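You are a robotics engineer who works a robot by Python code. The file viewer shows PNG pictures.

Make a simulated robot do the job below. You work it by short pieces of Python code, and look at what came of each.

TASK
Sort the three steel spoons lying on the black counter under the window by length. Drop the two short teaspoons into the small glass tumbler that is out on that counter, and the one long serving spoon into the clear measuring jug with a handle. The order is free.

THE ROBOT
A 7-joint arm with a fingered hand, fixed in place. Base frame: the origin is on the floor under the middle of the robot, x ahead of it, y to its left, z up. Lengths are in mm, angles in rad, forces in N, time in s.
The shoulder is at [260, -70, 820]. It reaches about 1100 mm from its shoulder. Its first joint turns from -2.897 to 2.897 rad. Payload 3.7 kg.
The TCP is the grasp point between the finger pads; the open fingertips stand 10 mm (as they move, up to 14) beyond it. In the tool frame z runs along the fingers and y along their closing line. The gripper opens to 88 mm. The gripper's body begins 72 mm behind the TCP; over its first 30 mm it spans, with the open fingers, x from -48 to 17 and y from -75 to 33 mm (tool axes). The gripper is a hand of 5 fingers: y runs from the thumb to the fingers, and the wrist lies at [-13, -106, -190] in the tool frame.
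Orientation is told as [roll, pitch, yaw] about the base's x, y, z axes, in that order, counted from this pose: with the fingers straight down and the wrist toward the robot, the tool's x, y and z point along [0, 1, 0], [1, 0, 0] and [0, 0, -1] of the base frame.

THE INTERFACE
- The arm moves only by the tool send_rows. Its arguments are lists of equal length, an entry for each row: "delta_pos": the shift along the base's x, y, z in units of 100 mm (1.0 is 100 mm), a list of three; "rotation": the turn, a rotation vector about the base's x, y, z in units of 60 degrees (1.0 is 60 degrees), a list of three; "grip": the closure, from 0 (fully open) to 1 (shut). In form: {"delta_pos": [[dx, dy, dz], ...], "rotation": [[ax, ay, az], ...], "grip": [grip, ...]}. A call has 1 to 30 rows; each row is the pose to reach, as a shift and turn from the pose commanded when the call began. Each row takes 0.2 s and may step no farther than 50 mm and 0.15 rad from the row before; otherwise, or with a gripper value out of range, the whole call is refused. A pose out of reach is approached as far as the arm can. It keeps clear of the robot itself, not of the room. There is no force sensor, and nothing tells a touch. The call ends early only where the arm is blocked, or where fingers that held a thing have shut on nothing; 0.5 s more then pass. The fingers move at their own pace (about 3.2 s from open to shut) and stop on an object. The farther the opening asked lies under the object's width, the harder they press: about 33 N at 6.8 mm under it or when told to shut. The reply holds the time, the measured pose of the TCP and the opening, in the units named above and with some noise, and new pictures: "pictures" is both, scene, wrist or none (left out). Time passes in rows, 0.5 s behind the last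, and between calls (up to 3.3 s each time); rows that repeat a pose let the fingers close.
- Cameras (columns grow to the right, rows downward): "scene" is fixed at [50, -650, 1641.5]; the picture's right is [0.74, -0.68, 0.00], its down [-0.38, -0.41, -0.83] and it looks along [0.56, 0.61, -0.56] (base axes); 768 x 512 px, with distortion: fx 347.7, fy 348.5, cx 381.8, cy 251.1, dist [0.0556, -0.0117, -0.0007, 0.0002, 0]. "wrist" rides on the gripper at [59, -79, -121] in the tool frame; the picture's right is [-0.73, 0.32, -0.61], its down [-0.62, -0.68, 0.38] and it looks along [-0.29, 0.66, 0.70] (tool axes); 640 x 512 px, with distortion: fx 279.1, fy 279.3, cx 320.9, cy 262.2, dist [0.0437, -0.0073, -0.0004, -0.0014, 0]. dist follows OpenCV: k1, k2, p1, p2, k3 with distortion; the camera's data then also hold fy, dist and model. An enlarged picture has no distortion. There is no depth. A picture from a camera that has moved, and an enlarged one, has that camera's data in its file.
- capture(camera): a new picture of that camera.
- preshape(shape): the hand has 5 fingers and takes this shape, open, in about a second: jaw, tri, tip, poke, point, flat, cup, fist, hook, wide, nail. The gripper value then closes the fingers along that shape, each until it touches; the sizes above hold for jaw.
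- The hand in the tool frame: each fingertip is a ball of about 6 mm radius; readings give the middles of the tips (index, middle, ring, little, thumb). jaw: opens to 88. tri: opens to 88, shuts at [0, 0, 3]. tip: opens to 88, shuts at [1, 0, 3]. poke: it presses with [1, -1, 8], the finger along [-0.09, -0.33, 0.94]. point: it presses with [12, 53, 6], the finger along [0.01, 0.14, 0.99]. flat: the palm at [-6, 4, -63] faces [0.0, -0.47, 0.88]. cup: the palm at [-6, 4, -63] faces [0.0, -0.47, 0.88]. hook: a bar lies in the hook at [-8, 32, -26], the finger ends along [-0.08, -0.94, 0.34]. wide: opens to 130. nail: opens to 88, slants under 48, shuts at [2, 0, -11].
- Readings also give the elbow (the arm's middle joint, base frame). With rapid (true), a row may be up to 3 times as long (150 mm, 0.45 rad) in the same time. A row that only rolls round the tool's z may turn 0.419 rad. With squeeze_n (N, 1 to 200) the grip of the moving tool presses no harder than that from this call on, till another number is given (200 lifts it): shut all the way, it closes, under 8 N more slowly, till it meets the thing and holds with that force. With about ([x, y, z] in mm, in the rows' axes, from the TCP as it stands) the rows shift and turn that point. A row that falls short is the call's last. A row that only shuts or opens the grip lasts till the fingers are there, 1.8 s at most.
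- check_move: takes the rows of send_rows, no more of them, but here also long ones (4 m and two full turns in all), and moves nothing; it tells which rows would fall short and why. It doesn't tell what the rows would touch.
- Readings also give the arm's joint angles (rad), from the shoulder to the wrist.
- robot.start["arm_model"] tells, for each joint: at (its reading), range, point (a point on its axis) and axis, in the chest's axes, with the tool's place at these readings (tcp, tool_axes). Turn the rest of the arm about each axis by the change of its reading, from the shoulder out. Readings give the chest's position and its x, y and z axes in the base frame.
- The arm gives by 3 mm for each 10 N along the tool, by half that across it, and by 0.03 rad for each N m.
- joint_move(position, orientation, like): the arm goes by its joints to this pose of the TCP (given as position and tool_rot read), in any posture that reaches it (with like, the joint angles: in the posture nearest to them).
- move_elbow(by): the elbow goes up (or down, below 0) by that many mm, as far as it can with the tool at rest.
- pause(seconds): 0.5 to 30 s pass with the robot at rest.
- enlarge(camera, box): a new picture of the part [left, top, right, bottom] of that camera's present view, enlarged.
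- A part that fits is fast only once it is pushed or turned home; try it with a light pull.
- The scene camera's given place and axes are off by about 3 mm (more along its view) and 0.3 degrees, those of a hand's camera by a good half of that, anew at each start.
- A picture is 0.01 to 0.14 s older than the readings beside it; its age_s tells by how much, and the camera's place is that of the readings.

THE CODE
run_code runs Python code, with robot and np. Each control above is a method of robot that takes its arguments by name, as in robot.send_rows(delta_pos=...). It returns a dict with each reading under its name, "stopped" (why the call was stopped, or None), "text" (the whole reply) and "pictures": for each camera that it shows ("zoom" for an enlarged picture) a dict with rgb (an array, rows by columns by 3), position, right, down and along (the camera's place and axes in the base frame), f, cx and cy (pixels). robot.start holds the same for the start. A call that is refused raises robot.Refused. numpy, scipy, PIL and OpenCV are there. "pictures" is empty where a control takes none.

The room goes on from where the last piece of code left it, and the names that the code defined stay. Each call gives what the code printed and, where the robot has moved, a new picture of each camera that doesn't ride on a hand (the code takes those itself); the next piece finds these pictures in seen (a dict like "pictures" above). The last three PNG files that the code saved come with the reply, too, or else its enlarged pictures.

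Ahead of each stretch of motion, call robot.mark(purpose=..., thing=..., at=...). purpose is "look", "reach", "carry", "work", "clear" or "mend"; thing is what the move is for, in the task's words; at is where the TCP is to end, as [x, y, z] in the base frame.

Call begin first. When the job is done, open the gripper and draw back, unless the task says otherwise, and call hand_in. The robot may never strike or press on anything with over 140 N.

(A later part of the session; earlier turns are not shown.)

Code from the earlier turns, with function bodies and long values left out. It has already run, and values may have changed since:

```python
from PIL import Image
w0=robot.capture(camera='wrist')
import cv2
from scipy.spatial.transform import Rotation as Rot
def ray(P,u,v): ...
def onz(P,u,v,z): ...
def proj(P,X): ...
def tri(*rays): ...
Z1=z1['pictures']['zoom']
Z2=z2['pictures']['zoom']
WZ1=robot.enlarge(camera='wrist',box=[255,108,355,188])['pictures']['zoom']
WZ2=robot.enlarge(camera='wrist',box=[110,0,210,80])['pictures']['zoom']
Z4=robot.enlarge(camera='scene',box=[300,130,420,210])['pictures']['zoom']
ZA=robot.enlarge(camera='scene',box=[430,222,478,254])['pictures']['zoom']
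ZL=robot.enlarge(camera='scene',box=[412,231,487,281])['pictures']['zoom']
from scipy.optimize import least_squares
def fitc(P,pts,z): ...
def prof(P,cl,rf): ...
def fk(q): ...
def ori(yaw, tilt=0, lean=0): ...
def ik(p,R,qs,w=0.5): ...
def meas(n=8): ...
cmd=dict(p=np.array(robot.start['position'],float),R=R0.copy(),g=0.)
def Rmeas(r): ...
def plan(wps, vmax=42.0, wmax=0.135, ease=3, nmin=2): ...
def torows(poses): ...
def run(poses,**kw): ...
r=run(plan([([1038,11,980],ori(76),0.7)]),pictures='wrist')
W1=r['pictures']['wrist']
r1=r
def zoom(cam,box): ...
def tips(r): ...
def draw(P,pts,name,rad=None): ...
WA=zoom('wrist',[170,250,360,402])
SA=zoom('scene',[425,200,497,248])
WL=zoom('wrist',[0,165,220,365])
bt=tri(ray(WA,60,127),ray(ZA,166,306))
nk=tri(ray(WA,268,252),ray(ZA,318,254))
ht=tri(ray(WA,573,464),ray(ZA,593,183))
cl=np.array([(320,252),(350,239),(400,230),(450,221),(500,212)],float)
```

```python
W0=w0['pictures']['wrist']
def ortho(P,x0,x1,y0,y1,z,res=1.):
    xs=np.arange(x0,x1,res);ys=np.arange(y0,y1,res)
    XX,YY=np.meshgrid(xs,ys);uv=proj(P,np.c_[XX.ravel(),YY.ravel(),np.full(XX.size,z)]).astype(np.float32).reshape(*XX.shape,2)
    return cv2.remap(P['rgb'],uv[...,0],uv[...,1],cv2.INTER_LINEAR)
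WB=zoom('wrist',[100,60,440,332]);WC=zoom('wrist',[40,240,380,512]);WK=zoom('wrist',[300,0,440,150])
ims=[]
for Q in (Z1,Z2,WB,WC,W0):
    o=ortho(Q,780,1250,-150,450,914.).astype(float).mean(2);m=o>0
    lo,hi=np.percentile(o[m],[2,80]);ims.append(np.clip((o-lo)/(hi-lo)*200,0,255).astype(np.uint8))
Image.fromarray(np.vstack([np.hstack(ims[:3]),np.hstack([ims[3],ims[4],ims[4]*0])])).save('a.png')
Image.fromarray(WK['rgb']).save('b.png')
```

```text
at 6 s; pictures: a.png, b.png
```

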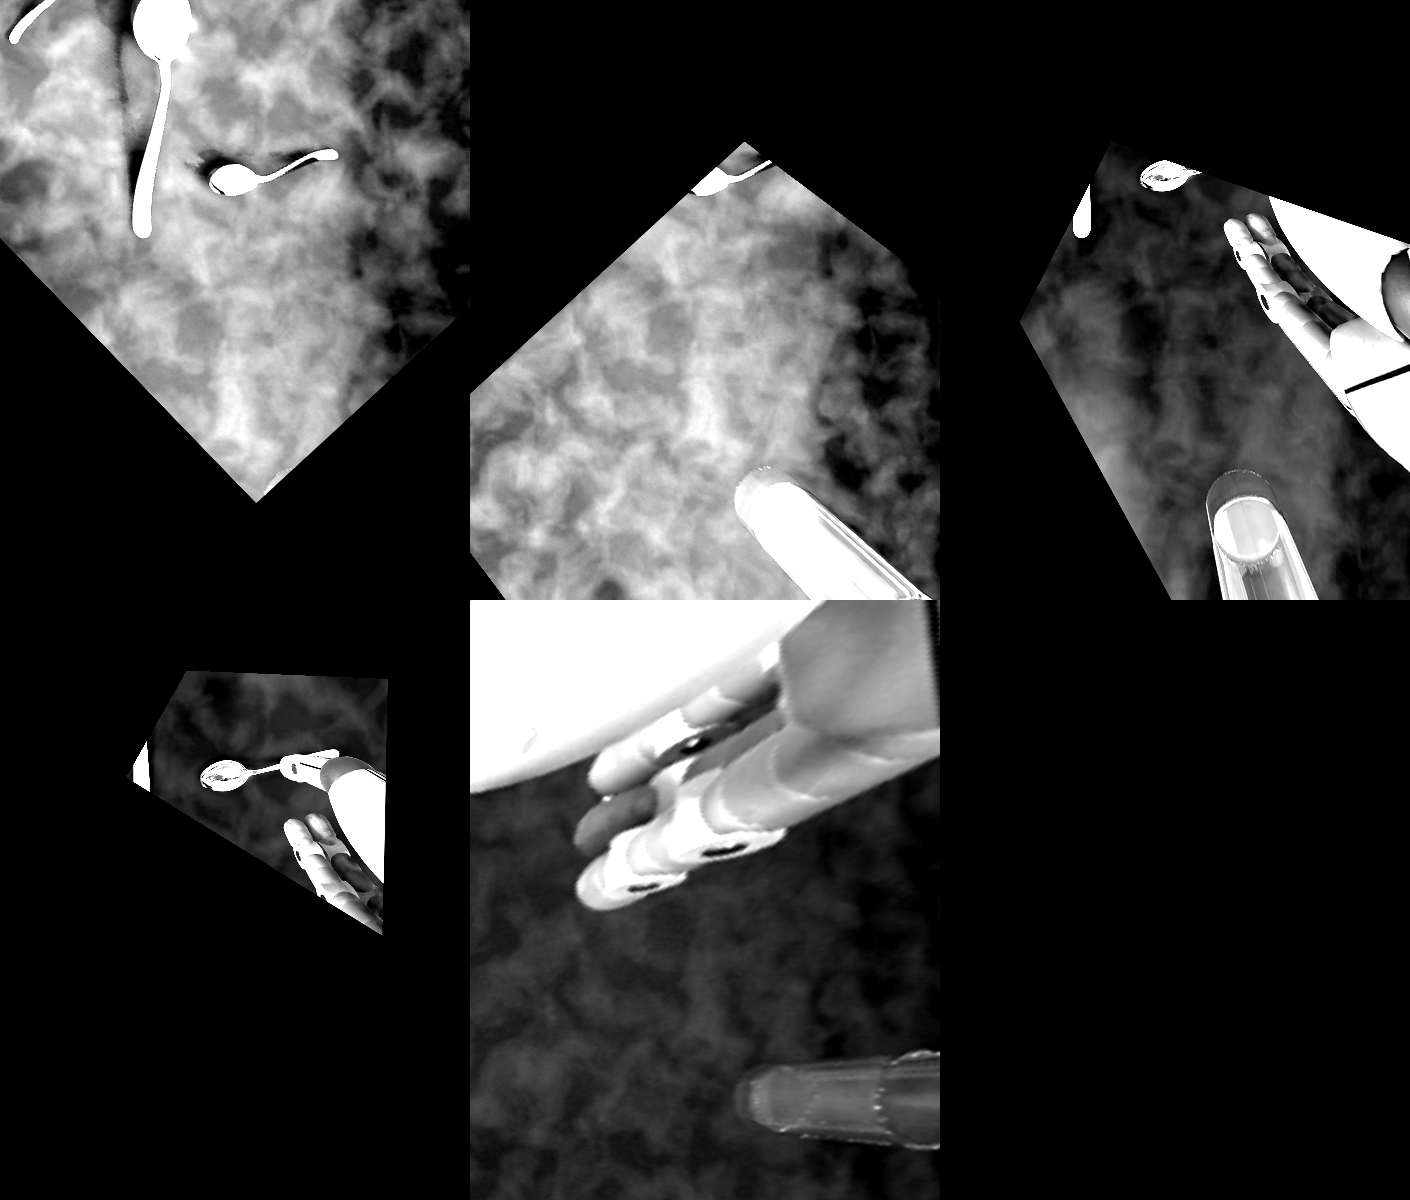

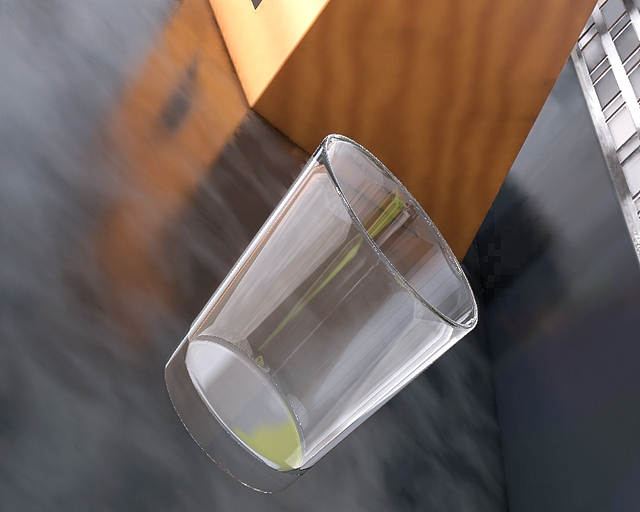

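```python
def bp(o):
    g=o.astype(np.float32).mean(2);m=(g>0)
    med=np.median(g[m]) if m.any() else 1
    m&=(g<max(2.0*med,med+35));m=cv2.erode(m.astype(np.uint8),np.ones((9,9)))>0
    l=np.log(g+5)*m;w=m.astype(np.float32)
    G=lambda a,s:cv2.GaussianBlur(a.astype(np.float32),(0,0),s)
    return (G(l,2)/(G(w,2)+1e-6)-G(l,10)/(G(w,10)+1e-6))*w,m
def match(Pa,Pb,z=914.,box=(700,1200,-400,520),h=24,s=14,th=0.8):
    a,ma=bp(ortho(Pa,*box,z));b,mb=bp(ortho(Pb,*box,z));out=[]
    for y in range(h+s,a.shape[0]-h-s,24):
        for x in range(h+s,a.shape[1]-h-s,24):
            if not ma[y-h:y+h,x-h:x+h].all() or not mb[y-h-3:y+h+3,x-h-3:x+h+3].all():continue
            c=cv2.matchTemplate(b[y-h-s:y+h+s,x-h-s:x+h+s],a[y-h:y+h,x-h:x+h],cv2.TM_CCOEFF_NORMED)
            j,i=np.unravel_index(c.argmax(),c.shape)
            if c.max()<th or min(i,j)==0 or max(i,j)==2*s:continue
            dx=i-s+0.5*(c[j,i-1]-c[j,i+1])/(c[j,i-1]-2*c[j,i]+c[j,i+1]);dy=j-s+0.5*(c[j-1,i]-c[j+1,i])/(c[j-1,i]-2*c[j,i]+c[j+1,i])
            X=np.array([box[0]+x,box[2]+y,z],float);out.append((X,X+[dx,dy,0]))
    return out
CAM={'s':Z1,'w0':W0,'w1':W1}
def dirto(c,X): d=X-CAM[c]['position'];return d/np.linalg.norm(d)
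OBS=[]  # (on plane?, [(cam,dir)], sigma mm)
for ca,Pa,cb,Pb in [('s',Z1,'w1',WB),('s',Z1,'w1',WC),('s',Z1,'w1',WL),('s',Z2,'w0',W0),('s',Z2,'w0',WZ1),('w1',WB,'w0',W0)]:
    m=match(Pa,Pb)
    if m: d=np.array([b-a for a,b in m]);print(ca,cb,len(m),np.median(d,0),d.std(0))
    OBS+=[(True,[(ca,dirto(ca,a)),(cb,dirto(cb,b))],0.6) for a,b in m]
def ob(pl,sig,*l): OBS.append((pl,[(c,ray(Q,u,v)[1]) for c,Q,u,v in l],sig))
ob(True,.5,('w0',WZ2,460,400),('s',Z4,335,368),('w1',WK,251,108))
ob(True,.5,('w0',WZ2,43,150),('s',Z4,196,346))
ob(False,.6,('w0',WZ1,361,196),('s',Z2,382,183.5),('w1',WK,403,229))
ob(False,.4,('w1',WA,60,127),('s',ZA,166,306));ob(False,.4,('w1',WA,268,252),('s',ZA,318,254));ob(False,.4,('w1',WA,573,464),('s',ZA,593,183));ob(False,.4,('w1',WL,348,43),('s',ZL,70,121))
T=tips(r1)
KN=[('s',ray(SA,262,249)[1],T[0],1.0),('s',ray(SA,296,240)[1],T[1],1.0),('w1',ray(WA,477,116)[1],T[0],0.7),('w1',ray(WA,536,167)[1],T[1],0.7)]
def camfix(x,c):
    ws=[k for k in CAM if k!='s']
    if c=='s': return CAM[c]['position']+x[1:4],Rot.from_rotvec(x[4:7]/1000).as_matrix()
    M=np.array([CAM[c][k] for k in ('right','down','along')]).T;i=13+6*ws.index(c)
    return CAM[c]['position']+M@x[7:10]+x[i:i+3],Rot.from_rotvec((M@x[10:13]+x[i+3:i+6])/1000).as_matrix()
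def BA():
    n=len(CAM)-1;sg=np.r_[[3.5]*3,[5]*3,[1.7]*3,[3]*3,([0.6]*3+[1.5]*3)*n]
    def f(x):
        C={c:camfix(x,c) for c in CAM};res=[]
        for pl,l,s in OBS:
            rs=[(C[c][0],C[c][1]@d) for c,d in l];A=np.zeros((3,3));b=np.zeros(3)
            for o,d in rs: M=np.eye(3)-np.outer(d,d);A+=M;b+=M@o
            if pl: A[2,2]+=1e3;b[2]+=1e3*x[0]
            X=np.linalg.solve(A,b)
            for o,d in rs:
                e=((X-o)-d*((X-o)@d))/s;res+=list(e/(1+e@e/4)**.25)
        for c,d,X,s in KN:
            o=C[c][0];d=C[c][1]@d;res+=list(((X-o)-d*((X-o)@d))/s)
        return np.r_[res,x[1:]/sg]
    r=least_squares(f,np.r_[914,np.zeros(12+6*n)]);print(r.x,'sd z',np.sqrt(np.linalg.inv(r.jac.T@r.jac)[0,0]),r.cost,len(OBS));return r.x
XB=BA()
def fx(Q,c):
    o,Rr=camfix(XB,c);Q=dict(Q);Q['position']=o
    for k in ('right','down','along'):Q[k]=Rr@Q[k]
    return Q
wa,za=fx(WA,'w1'),fx(ZA,'s')
print(tri(ray(wa,60,127),ray(za,166,306)),tri(ray(wa,268,252),ray(za,318,254)),tri(ray(wa,573,464),ray(za,593,183)))
for p in [(295,269),(320,286),(350,307),(380,329)]:
    print(p,min(((tri(ray(wa,*p),ray(za,u,np.interp(u,cl[:,0],cl[:,1]))),u) for u in np.arange(320,520)),key=lambda t:t[0][1][0]))
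print('rim',tri(ray(fx(WZ1,'w0'),361,196),ray(fx(Z2,'s'),382,183.5),ray(fx(WK,'w1'),403,229)))
```

```text
s w1 38 [3.02 1.98 0.  ] [0.52 0.47 0.  ]
s w1 2 [ 2.7  -0.09  0.  ] [0.32 0.34 0.  ]
s w0 142 [ 0.04 -2.02  0.  ] [0.54 0.41 0.  ]
s w0 4 [ 0.   -3.23  0.  ] [0.26 0.25 0.  ]
w1 w0 42 [-2.4 -4.1  0. ] [0.62 0.56 0.  ]
[914.7    1.85  -1.24   0.03   0.66  -0.49   1.36  -0.1   -0.38  -0.19
   1.81  -2.19   1.39   0.15   0.17   0.09   0.55  -1.17   0.49   0.09
  -0.16  -0.06  -1.     0.46  -0.25] sd z 0.8203780175428186 47.64418881637798 235
(array([977.61,  26.76, 926.84]), [0.41, 0.41]) (array([1022.97,   17.81,  926.97]), [0.53, 0.53]) (array([1113.29,    0.04,  918.02]), [0.13, 0.13])
(295, 269) ((array([1029.22,   16.94,  927.01]), [0.05, 0.05]), np.int64(335))
(320, 286) ((array([1035.26,   15.47,  927.25]), [0.05, 0.05]), np.int64(355))
(350, 307) ((array([1043.63,   14.11,  925.67]), [0.05, 0.05]), np.int64(380))
(380, 329) ((array([1052.32,   12.39,  924.25]), [0.01, 0.01]), np.int64(407))
rim (array([1077.49,  350.62, 1006.47]), [0.34, 0.48, 0.33])
at 6 s; pictures: none, as the robot has not moved
```

```python
ZC=914.7
off=np.array(r1['position'])-cmd['p']
cmd['p']=cmd['p']+off*0.8   # re-anchor to the measured pose
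robot.mark(purpose='reach',thing='first teaspoon',at=[1042.5,14.3,926.4])
r=run(plan([([1042.5,14.3,926.2],ori(79,-8),0.77)],vmax=25))
r2=r
WA2=zoom('wrist',[190,215,400,383]);draw(WA2,tips(r)[[0,1,4]],'a.png',6)
SA2=zoom('scene',[425,212,485,252]);draw(fx(SA2,'s'),tips(r)[[0,1,4]],'b.png',6)
print(tips(r))
```

```text
t: 7.2
position: [1043.2, 13.1, 925.6]
tool_rot: [0.141, 0.0, 1.375]
finger_gap: 17.1
shape: tri
fingertips: [[7.0, 16.0, 4.1], [-7.1, 15.5, 3.6], [-21.8, -5.9, -45.4], [-30.4, -8.1, -52.3], [-0.3, -14.2, 3.0]]
joint angles: [-0.031, 0.881, -0.188, 0.728, 0.803, 1.595, -1.424]
elbow: [644.5, -64.7, 1085.3]
joints allow a turn about the tool's z of: [2.967, -0.349]
chest position: [261.2, 0.8, 820.3]
chest axes: [[1.0, 0.0, -0.0015], [0.0, 1.0, 0.0003], [0.0015, -0.0003, 1.0]]
err [ 0.7 -1.2 -0.6] [ 0.02  0.08 -0.22]
[[1038.95   30.25  922.52]
 [1052.61   27.03  921.04]
 [1069.48    1.87  967.49]
 [1078.36   -2.13  973.11]
 [1040.32   -0.8   922.59]]
at 7 s; pictures: scene, a.png, b.png
```

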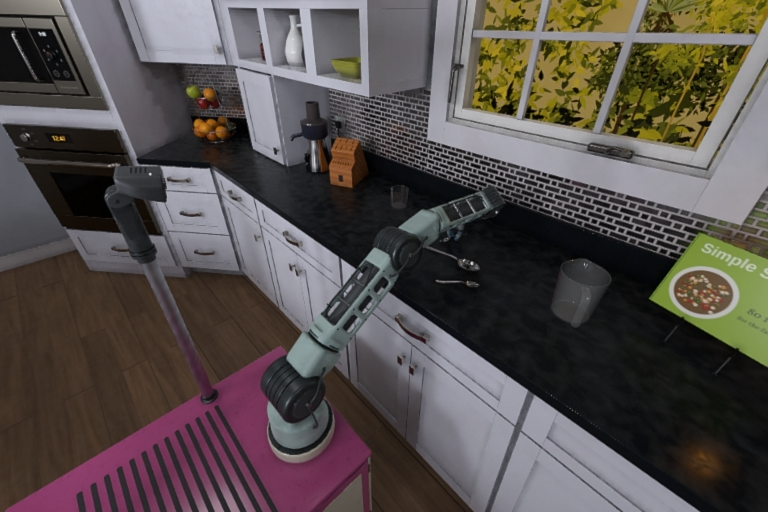

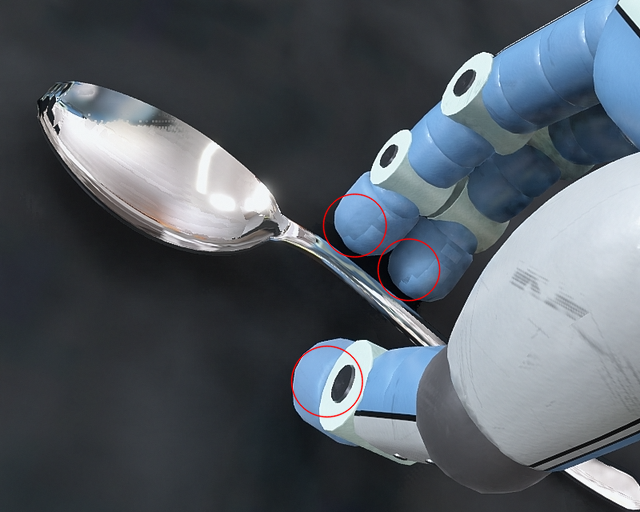

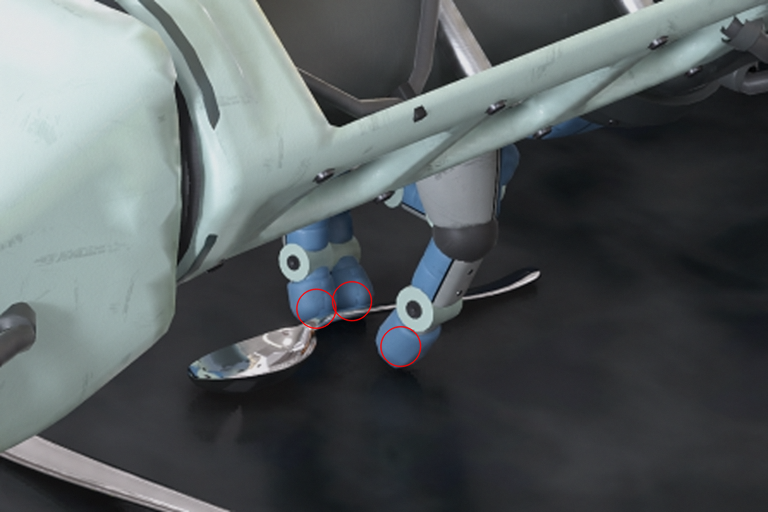

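```python
r=run([(cmd['p']+[0,0,0.3],cmd['R'],1.0)],squeeze_n=10)
r3=r
WA3=zoom('wrist',[190,215,400,383])
SA3=zoom('scene',[425,212,485,252])
print(tips(r))
```

```text
t: 8.7
position: [1042.7, 12.2, 926.3]
tool_rot: [0.141, 0.0, 1.375]
finger_gap: 0.0
shape: tri
fingertips: [[6.2, 2.6, 3.2], [-8.2, 3.1, 1.5], [-21.7, -5.7, -51.4], [-29.5, -6.1, -55.7], [-0.2, -1.4, 1.4]]
joint angles: [-0.031, 0.88, -0.188, 0.73, 0.803, 1.595, -1.426]
elbow: [644.5, -64.7, 1085.3]
joints allow a turn about the tool's z of: [2.967, -0.175]
chest position: [261.2, 0.9, 820.3]
chest axes: [[1.0, 0.0, -0.0015], [0.0, 1.0, 0.0003], [0.0015, -0.0003, 1.0]]
err [ 0.2 -2.1 -0.2] [ 0.02  0.08 -0.22]
[[1036.74   16.03  924.  ]
 [1051.06   13.7   923.66]
 [1069.75    1.02  974.14]
 [1077.84   -0.99  977.3 ]
 [1042.43   10.83  924.89]]
at 9 s; pictures: scene, 031_zoom.png, 032_zoom.png
```

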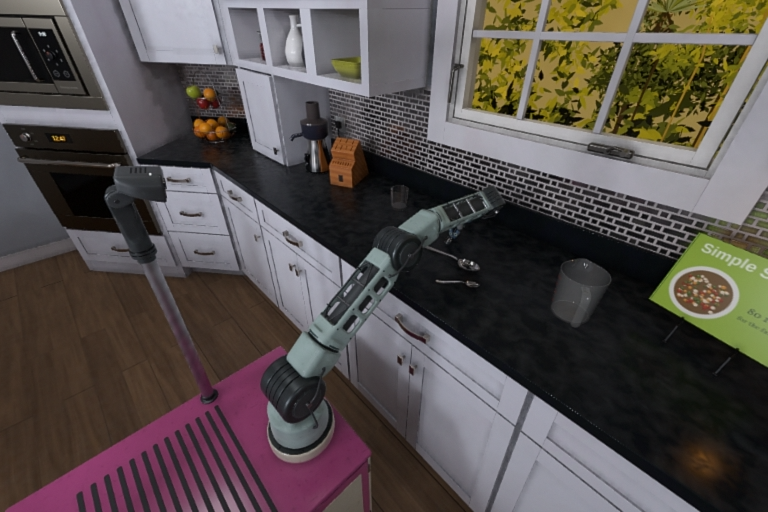

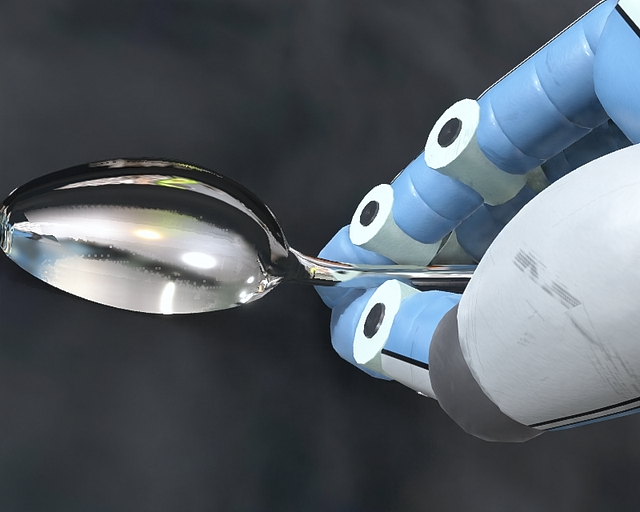

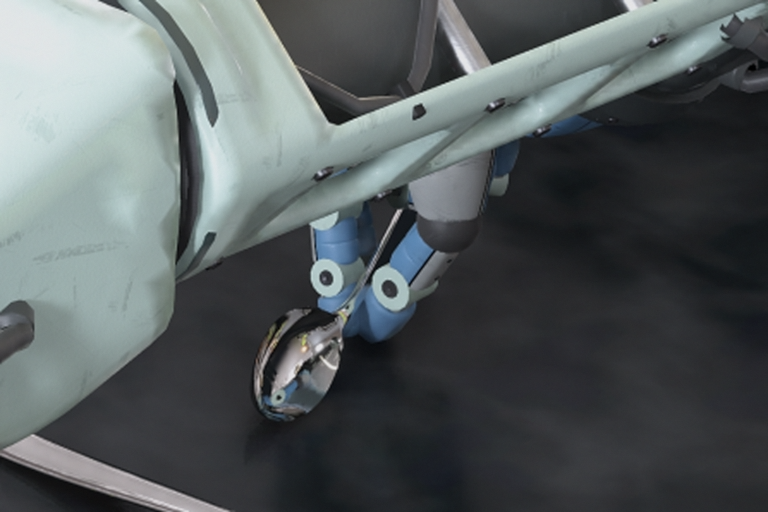

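```python
W3=robot.capture(camera='wrist')['pictures']['wrist']
Image.fromarray(W3['rgb']).resize((1280,1024),Image.LANCZOS).save('w.png')
def fw(Q):
    M=np.array([Q[k] for k in ('right','down','along')]).T;Rr=Rot.from_rotvec(M@XB[10:13]/1000).as_matrix();Q=dict(Q);Q['position']=Q['position']+M@XB[7:10]
    for k in ('right','down','along'):Q[k]=Rr@Q[k]
    return Q
fs=lambda Q:fx(Q,'s')
a,b=fw(WA3),fs(SA3)
print('tip',tri(ray(a,0,228),ray(b,274,421)));print('neck',tri(ray(a,292,264),ray(b,341,317)))
print('thumb IP',tri(ray(a,374,320),ray(b,390,289)),'index DIP',tri(ray(a,369,213),ray(b,326,277)),'PIP',tri(ray(a,449,132),ray(b,324,210)))
S=zoom('scene',[435,220,471,250]);Image.fromarray(S['rgb']).save('b.png')
```

```text
tip (array([981.78,   2.69, 921.19]), [2.17, 2.17])
neck (array([1024.28,   11.19,  934.54]), [0.43, 0.43])
thumb IP (array([1037.26,    3.7 ,  942.21]), [0.16, 0.16]) index DIP (array([1034.08,   24.67,  938.31]), [0.03, 0.03]) PIP (array([1036.09,   30.34,  959.17]), [0.65, 0.65])
at 9 s; pictures: w.png, b.png
```

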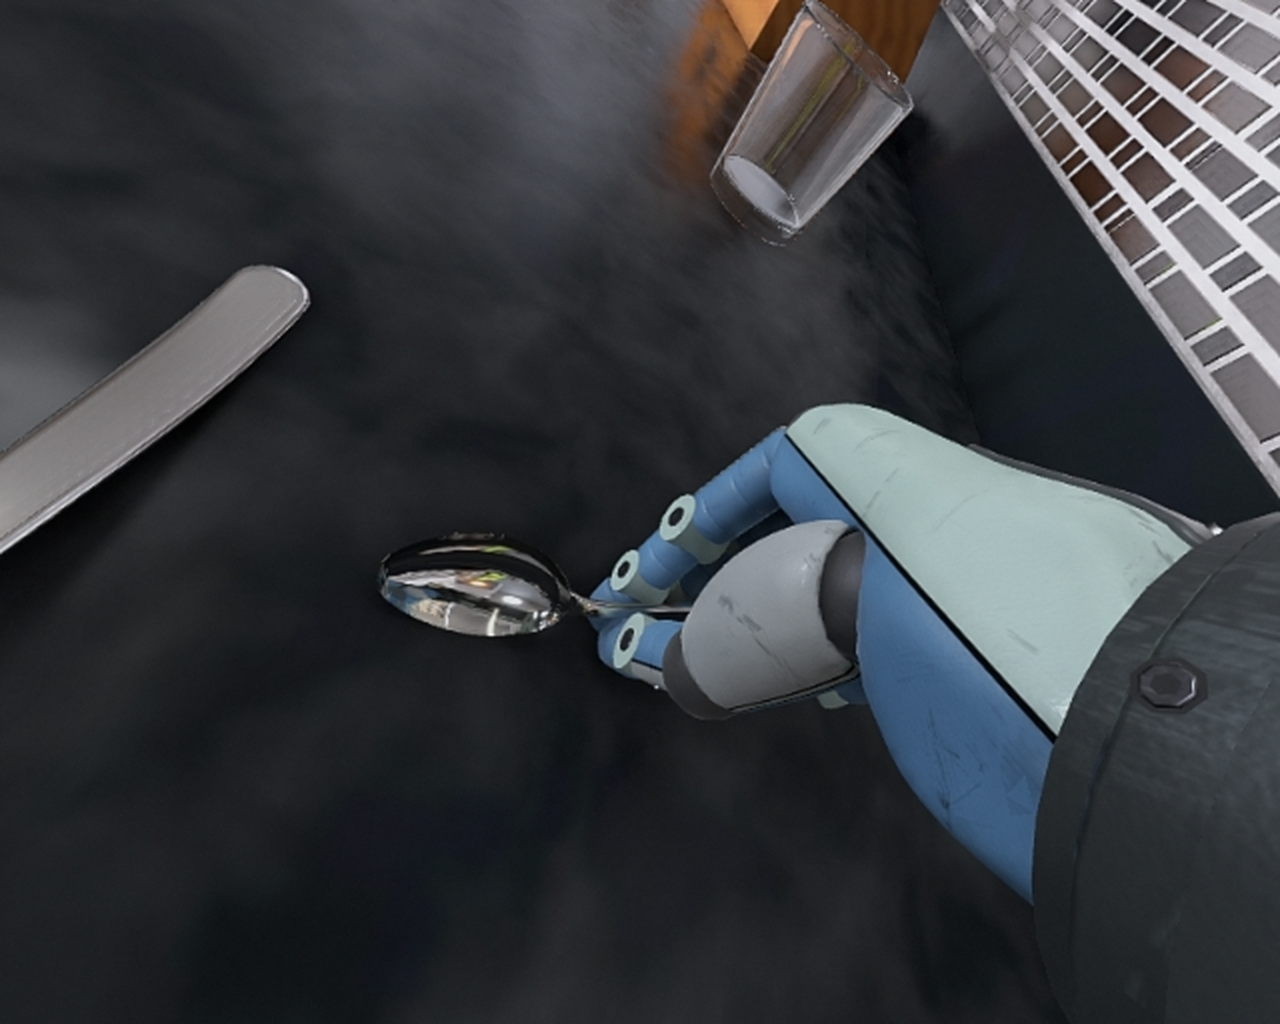

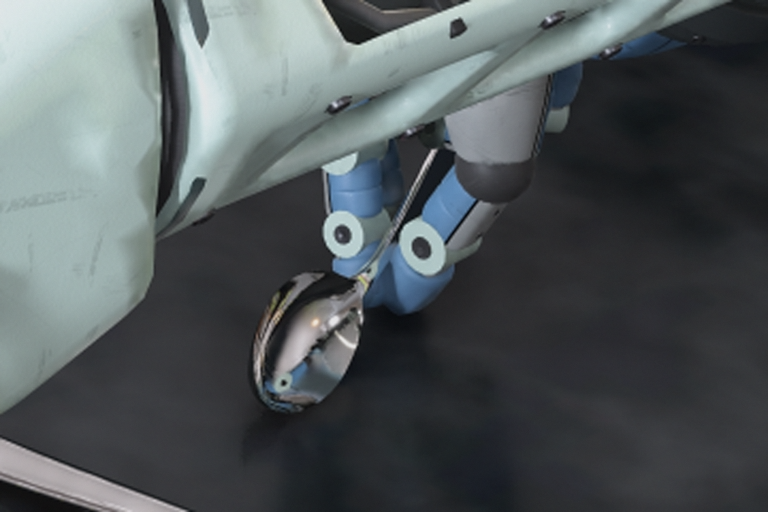

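```python
robot.mark(purpose='mend',thing='first teaspoon',at=[1042.5,14.3,962])
p=cmd['p'].copy();R=cmd['R']
r=run([(p,R,0.68),(p+[0,0,8],ori(79,-6),0.68),(p+[0,0,22],ori(79,-3),0.68),(p+[0,0,35],ori(79,0),0.68)],pictures='wrist')
r4=r;W4=r['pictures']['wrist']
WA4=zoom('wrist',[150,230,390,422]);SA4=zoom('scene',[425,215,485,255])
```

```text
t: 10.8
position: [1043.6, 12.9, 961.4]
tool_rot: [0.002, 0.0, 1.375]
finger_gap: 29.2
shape: tri
fingertips: [[7.1, 19.8, 3.4], [-6.5, 19.8, 3.2], [-20.7, -5.9, -46.6], [-30.2, -7.2, -51.7], [-0.2, -20.1, 2.1]]
joint angles: [-0.065, 0.796, -0.237, 0.805, 0.813, 1.508, -1.508]
elbow: [620.5, -57.0, 1118.0]
joints allow a turn about the tool's z of: [3.142, -0.349]
chest position: [261.2, 0.9, 820.3]
chest axes: [[1.0, 0.0, -0.0015], [0.0, 1.0, 0.0003], [0.0015, -0.0003, 1.0]]
err [ 1.1 -1.4 -0.1] [ 0.02  0.11 -0.22]
at 11 s; pictures: scene, 037_zoom.png, 038_zoom.png
```

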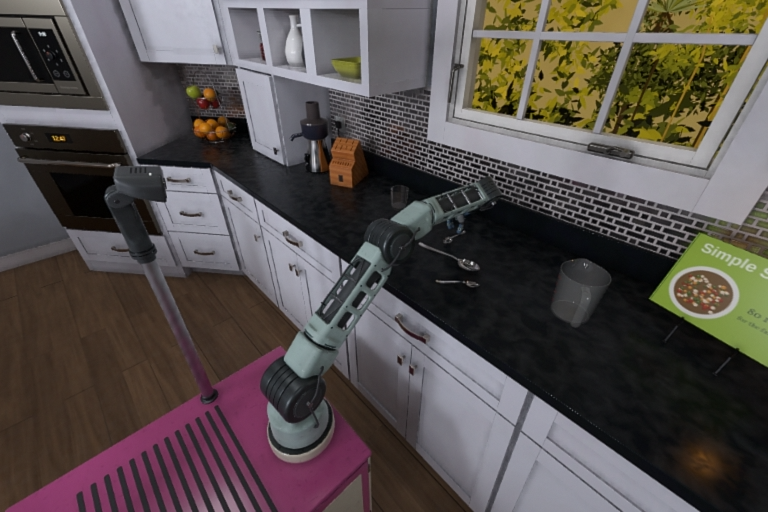

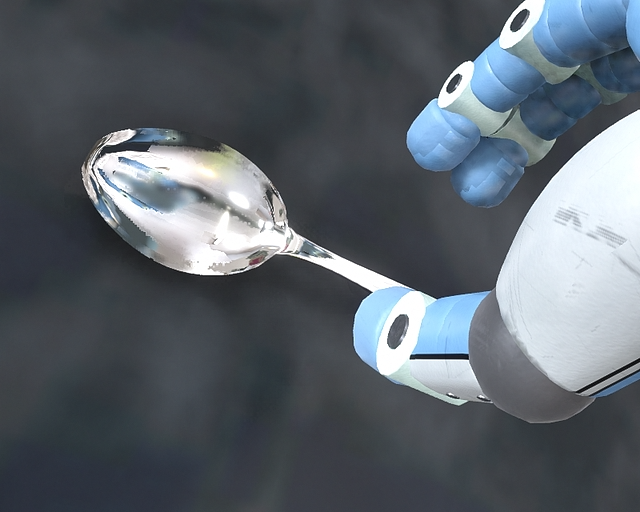

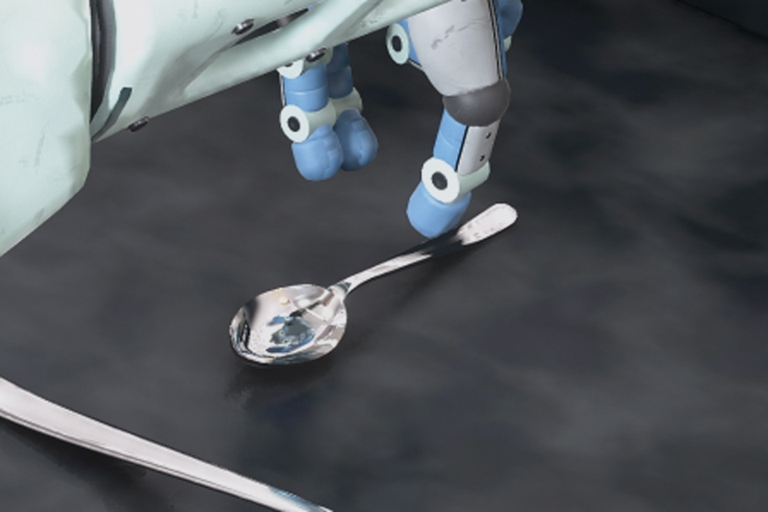

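```python
a,b=fw(WA4),fs(SA4)
bt=tri(ray(a,89,150),ray(b,240,356));nk=tri(ray(a,288,241),ray(b,336,293));print(bt,nk)
print(onz(b,514,208,918.0),onz(b,336,293,927),onz(a,288,241,927),onz(a,89,150,926.8),onz(a,385,287,924.7))
ht=onz(b,514,208,918.0);t0=onz(a,89,150,926.8);d=(ht-t0);d[2]=0;print(np.linalg.norm(d));d/=np.linalg.norm(d)
yawA=np.degrees(np.arctan2(-d[1],-d[0]))-90;yawA=(yawA+180)%360-180
G=t0+97*d;print(G,yawA)
robot.mark(purpose='mend',thing='first teaspoon',at=[G[0],G[1],912])
r=robot.preshape(shape='nail');print(r['text']);cmd['g']=0.
cmd['p']=cmd['p']+[0.7,-1.4,-0.3]
r=run(plan([([G[0],G[1],942],ori(yawA),0.78)],nmin=10))
r5=r
WA5=zoom('wrist',[150,210,390,402]);draw(fw(WA5),tips(r)[[0,4]],'a.png',6)
SA5=zoom('scene',[432,212,486,248]);draw(fs(SA5),tips(r)[[0,4]],'b.png',6);print(tips(r))
```

```text
(array([981.78,  14.65, 923.8 ]), [0.9, 0.9]) (array([1028.03,   14.48,  926.01]), [0.09, 0.09])
[1121.04   15.59  918.  ] [1026.7    13.47  927.  ] [1027.64   14.14  927.  ] [981.28  14.26 926.8 ] [1056.01   14.73  924.7 ]
139.76073734390212
[1078.28   15.18  926.8 ] 90.54310496015432
t: 11.7
position: [1044.7, 12.7, 962.1]
tool_rot: [0.002, -0.002, 1.375]
finger_gap: 82.4
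shape: nail
fingertips: [[0.8, 50.2, 1.3], [-7.2, -3.2, -37.7], [-20.7, -5.9, -46.6], [-30.2, -7.2, -51.7], [0.6, -50.4, 0.8]]
joint angles: [-0.065, 0.796, -0.237, 0.801, 0.813, 1.51, -1.506]
elbow: [620.2, -56.8, 1116.5]
chest position: [261.2, 0.9, 820.3]
chest axes: [[1.0, 0.0, -0.0014], [0.0, 1.0, 0.0003], [0.0014, -0.0003, 1.0]]
t: 15.3
position: [1077.2, 13.0, 946.5]
tool_rot: [-0.01, 0.0, 1.569]
finger_gap: 17.6
shape: nail
fingertips: [[3.7, 10.8, -11.8], [-7.6, -2.9, -42.2], [-21.7, -6.2, -47.6], [-30.6, -7.5, -53.9], [2.1, -13.3, -12.5]]
joint angles: [0.068, 1.126, 0.447, 0.183, 0.243, 1.773, -1.393]
elbow: [697.5, -80.7, 986.8]
out of reach, approached as far as the arm can: row 10 (row 10: the arm is stretched; short by 3.0 mm and 0.017 rad)
joints allow a turn about the tool's z of: [0.0, 0.0]
chest position: [261.1, 1.0, 820.4]
chest axes: [[1.0, 0.0002, -0.0012], [-0.0002, 1.0, 0.0002], [0.0012, -0.0002, 1.0]]
stopped in row 10: the arm was blocked; the commanded pose is now the measured one
err [-1.08 -2.18  4.5 ] [ 0.   -0.57 -0.65]
STOPPED stopped in row 10: the arm was blocked; the commanded pose is now the measured one
[[1073.4    23.81  958.26]
 [1084.37   10.09  988.77]
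 [1098.41    6.76  994.31]
 [1107.25    5.45 1000.7 ]
 [1074.95   -0.3   958.98]]
at 15 s; pictures: scene, a.png, b.png
```

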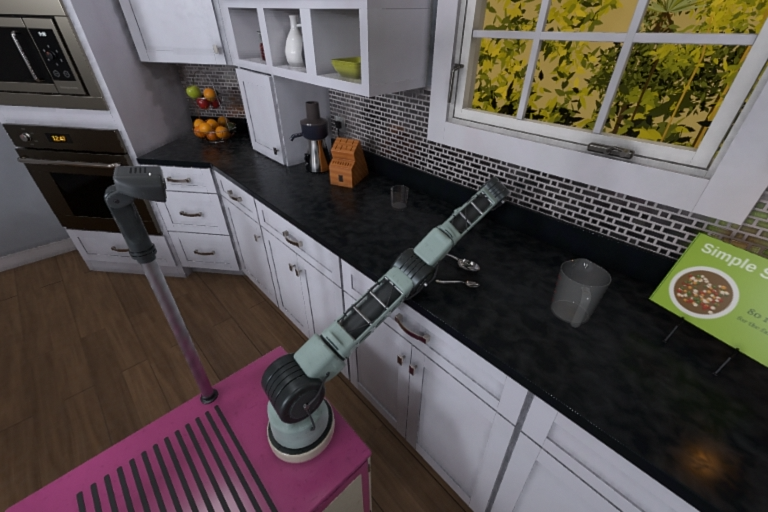

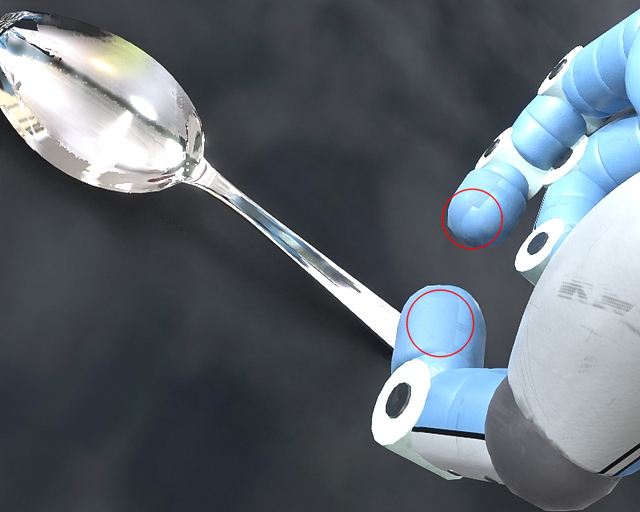

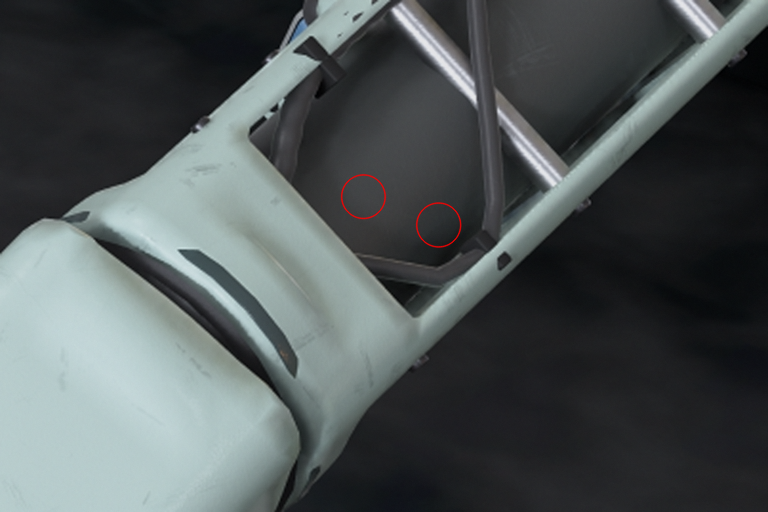

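```python
cmd.update(p=np.array(r5['position'],float),R=Rmeas(r5),g=0.78)
print('counter edge',onz(fs(Z1),0,435,ZC),onz(fs(Z1),113,511,ZC))
E=zoom('scene',[360,235,480,315]);Image.fromarray(E['rgb']).save('a.png')
def side(Q,t0,d,L,res=0.125,h0=-15,h1=30):
    ss=np.arange(-5,L+5,res);hh=np.arange(h1,h0,-res);S,H=np.meshgrid(ss,hh)
    X=np.c_[t0[0]+S.ravel()*d[0],t0[1]+S.ravel()*d[1],ZC+H.ravel()]
    uv=proj(Q,X).astype(np.float32).reshape(*S.shape,2);im=cv2.remap(Q['rgb'],uv[...,0],uv[...,1],cv2.INTER_CUBIC)
    for s in range(0,int(L)+1,10):
        x=int((s+5)/res);cv2.line(im,(x,0),(x,im.shape[0]),(0,160,0),1);cv2.putText(im,str(s),(x+2,12),0,0.45,(255,255,0))
    for h in range(0,h1,5):
        y=int((h1-h)/res);cv2.line(im,(0,y),(im.shape[1],y),(200,0,0),1);cv2.putText(im,str(h),(0,y-2),0,0.45,(255,255,0))
    return im
tA,dA=t0.copy(),d.copy()
Image.fromarray(np.vstack([side(fs(SA4),tA,dA,140),side(fw(WA5),tA,dA,140)])).save('b.png')
q=np.array(r5['joint angles'])
for t in (8,12,16,20):
    qq,e=ik(np.array([1072,15,910.]),ori(90.5,t),np.array(r4['joint angles']));print(t,qq,e,fk(qq)[2][3])
```

```text
counter edge [665.68 -31.87 914.7 ] [ 666.39 -119.34  914.7 ]
8 [-0.05  0.88 -0.19  0.77  0.81  1.46 -1.77] 0.0 [ 644.62  -60.45 1086.55]
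12 [-0.05  0.83 -0.19  0.87  0.82  1.38 -1.85] 0.0 [ 631.4   -58.71 1104.69]
16 [-0.05  0.79 -0.18  0.95  0.83  1.29 -1.93] 0.0 [ 619.05  -57.88 1120.13]
20 [-0.06  0.75 -0.17  1.03  0.85  1.21 -2.  ] 0.0 [ 607.49  -57.87 1133.48]
at 15 s; pictures: a.png, b.png
```

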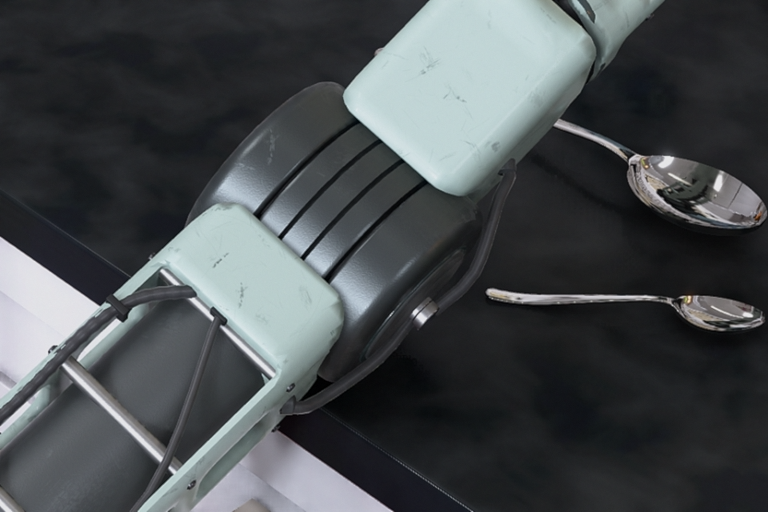

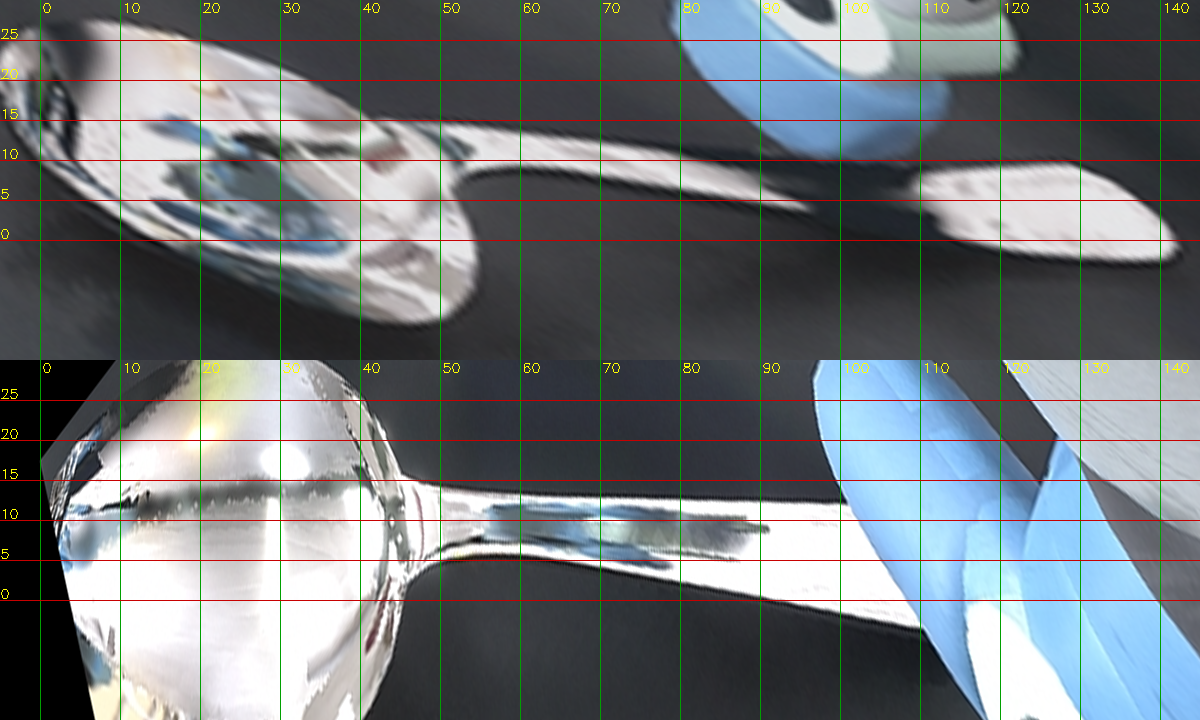

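```python
def chk(ps,q):
    q=np.array(q,float);zs=[];es=[]
    for p,R,g in ps:
        q,e=ik(np.array(p,float),R,q);zs.append(round(fk(q)[2][3][2]));es.append(e)
    print('rows',len(ps),'elbow z',zs,'ikerr',max(es),'q',q)
    st=int(np.ceil(len(ps)/30));sub=ps[::-1][::st][::-1]
    t=robot.check_move(**torows(sub))['text'];print(t);return t.startswith('every row is in reach')
PIN=np.array([2.5,-0.5,-12.])
R=ori(yawA,12);G=tA+101*dA;G[2]=ZC+6.0
pg=G-R@PIN
ps=plan([(pg+[0,0,20],R,0.78),(pg,R,0.78)],vmax=12,wmax=0.1,ease=2)
robot.mark(purpose='mend',thing='first teaspoon',at=pg.tolist())
if chk(ps,r5['joint angles']):
    r=run(ps);r6=r
    WA6=zoom('wrist',[150,170,410,378]);draw(fw(WA6),tips(r)[[0,4]],'a.png',6)
    SA6=zoom('scene',[435,214,483,246]);draw(fs(SA6),tips(r)[[0,4]],'b.png',6);print(tips(r),G)
```

```text
rows 5 elbow z [957, 955, 951, 945, 942] ikerr 26.7 q [ 0.03  1.23  0.39  0.03  0.27  1.72 -1.52]
every row is in reach
fingertips at the last pose, as now bent (base frame): [[1080.0, 26.0, 920.0], [1084.0, 12.0, 951.0], [1096.0, 9.0, 960.0], [1105.0, 8.0, 968.0], [1081.0, 2.0, 921.0]]
t: 16.8
position: [1085.8, 14.2, 911.3]
tool_rot: [-0.21, 0.0, 1.578]
finger_gap: 20.3
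shape: nail
fingertips: [[2.1, 15.2, -11.4], [-7.0, -2.7, -40.2], [-21.3, -5.7, -47.1], [-29.9, -7.4, -51.7], [1.6, -15.8, -12.2]]
joint angles: [0.202, 0.901, 0.485, 0.78, 0.269, 1.292, -1.627]
elbow: [645.2, -130.2, 1079.6]
joints allow a turn about the tool's z of: [3.491, -0.349]
chest position: [261.2, 0.7, 820.3]
chest axes: [[1.0, -0.0001, -0.0014], [0.0001, 1.0, 0.0004], [0.0014, -0.0004, 1.0]]
err [-1.41 -1.57  1.82] [ 0.   -0.03 -0.13]
[[1081.26   29.37  922.01]
 [1084.29   11.49  952.08]
 [1096.85    8.58  961.81]
 [1104.32    6.93  968.1 ]
 [1081.81   -1.63  922.9 ]] [1082.28   15.22  920.7 ]
at 17 s; pictures: scene, a.png, b.png
```

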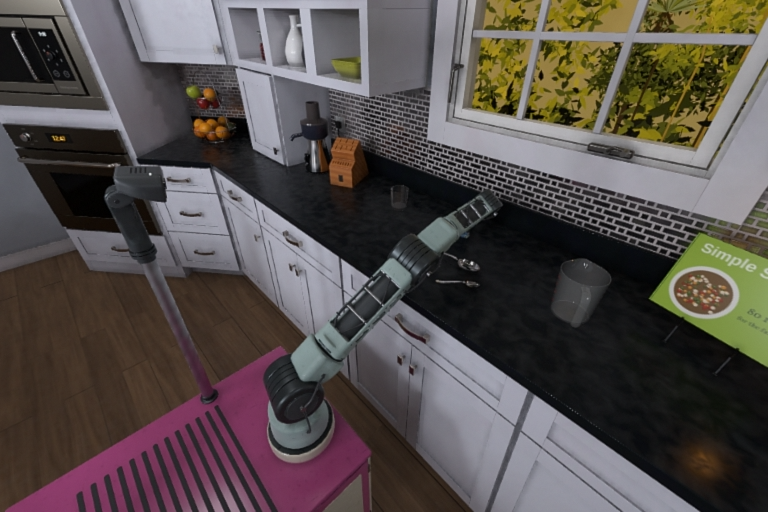

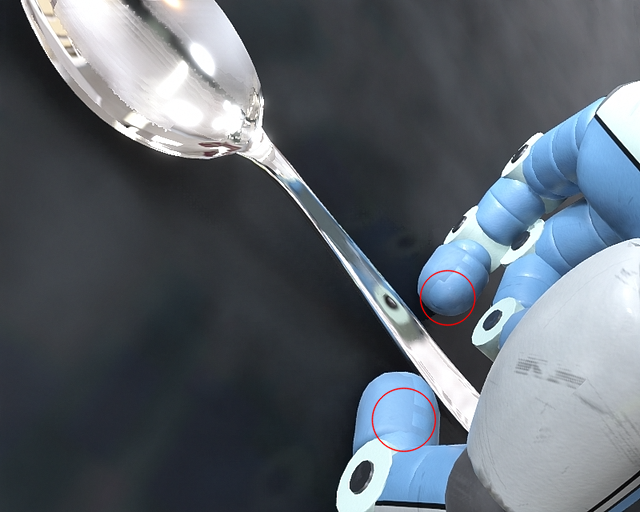

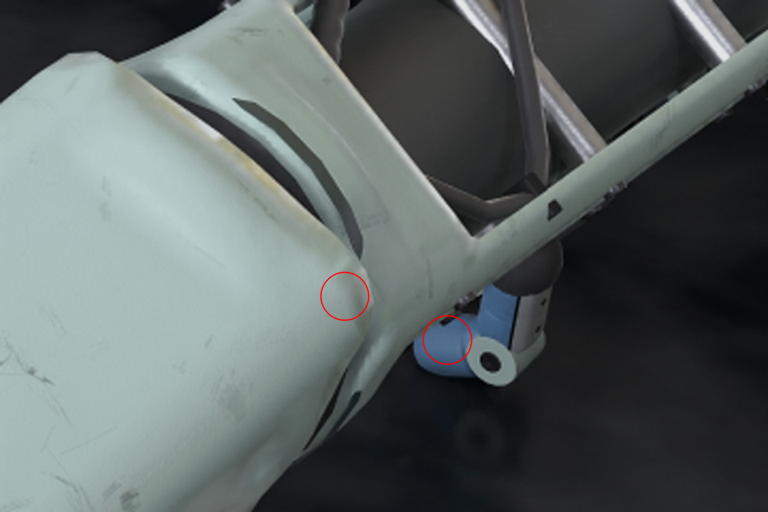

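```python
b=fs(SA6)
o,d_=ray(b,478,437);o=o.copy();o[2]=2*ZC-o[2];d_[2]*=-1
print('disc by reflection',tri(ray(b,490,361),(o,d_)),'by two cams',tri(ray(b,490,361),ray(fw(WA6),361,477)))
g=SA6['rgb'][280:480,360:600].astype(float)
g=np.clip((cv2.GaussianBlur(g,(0,0),1)-15)*5,0,255).astype(np.uint8)
Image.fromarray(g).resize((960,800),Image.BICUBIC).save('a.png')
Image.fromarray(side(fw(WA6),tA,dA,140)).save('b.png')
```

```text
disc by reflection (array([1077.41,  -17.4 ,  925.74]), [0.0, 0.0]) by two cams (array([1073.74,  -19.12,  928.14]), [0.47, 0.47])
at 17 s; pictures: a.png, b.png
```

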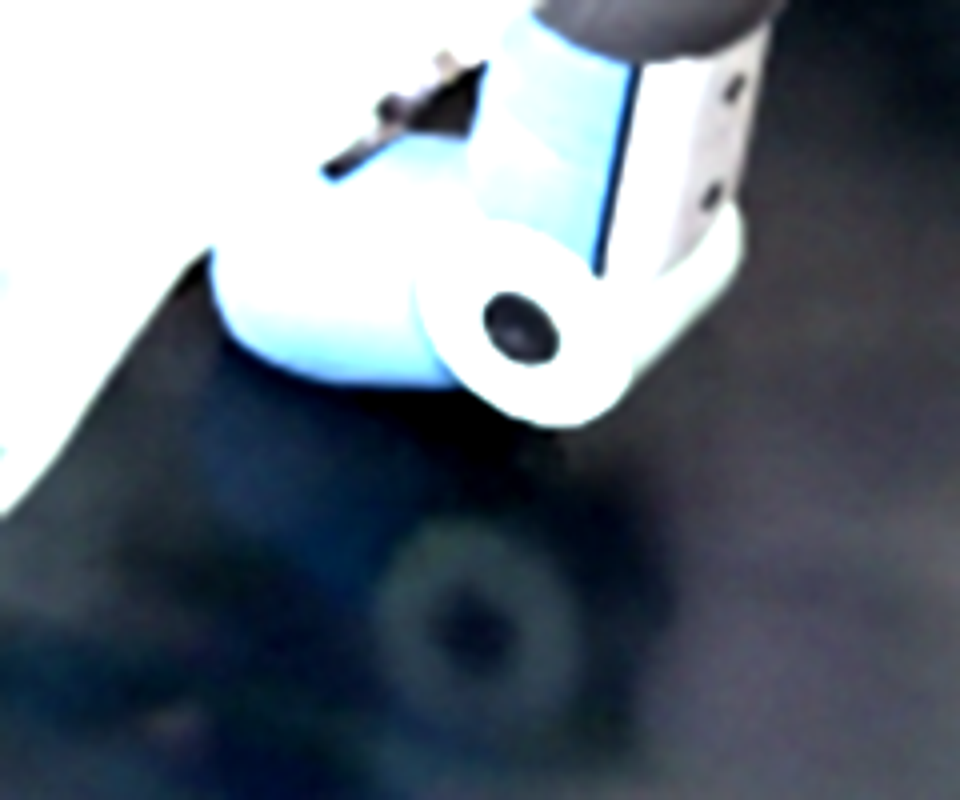

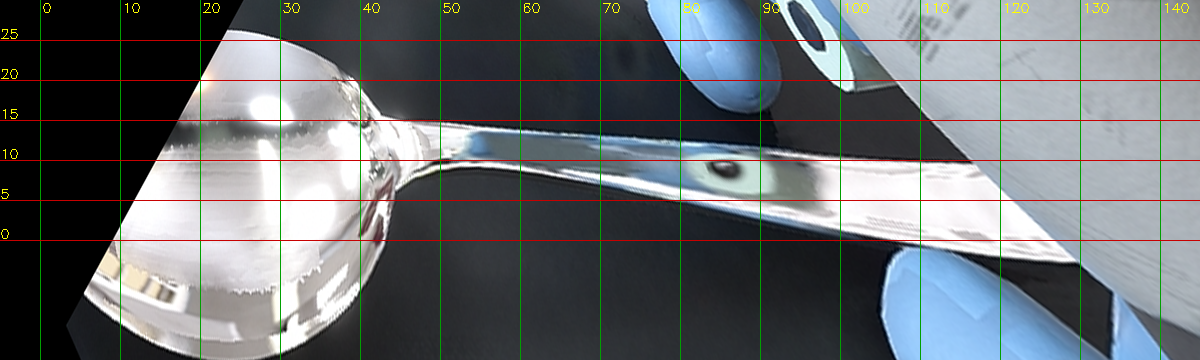

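```python
r=run([(cmd['p'],cmd['R'],1.0)],squeeze_n=5)
r7=r
WA7=zoom('wrist',[110,130,430,386])
SA7=zoom('scene',[435,214,483,246])
print(tips(r))
```

```text
t: 18.3
position: [1085.9, 14.2, 911.4]
tool_rot: [-0.21, 0.0, 1.578]
finger_gap: 3.9
shape: nail
fingertips: [[4.3, 5.8, -10.9], [-7.0, -2.7, -43.1], [-21.1, -6.2, -49.9], [-29.9, -7.6, -53.8], [1.7, -9.5, -12.0]]
joint angles: [0.202, 0.901, 0.485, 0.778, 0.267, 1.292, -1.625]
elbow: [646.9, -130.2, 1078.8]
joints allow a turn about the tool's z of: [3.491, -0.349]
chest position: [261.2, 0.8, 820.3]
chest axes: [[1.0, 0.0, -0.0014], [0.0, 1.0, 0.0004], [0.0014, -0.0004, 1.0]]
err [-1.31 -1.57  1.92] [ 0.   -0.03 -0.13]
[[1079.38   19.95  921.16]
 [1083.78   11.48  955.01]
 [1096.18    8.07  964.6 ]
 [1103.98    6.73  970.25]
 [1081.8     4.67  922.78]]
at 18 s; pictures: scene, 052_zoom.png, 053_zoom.png
```

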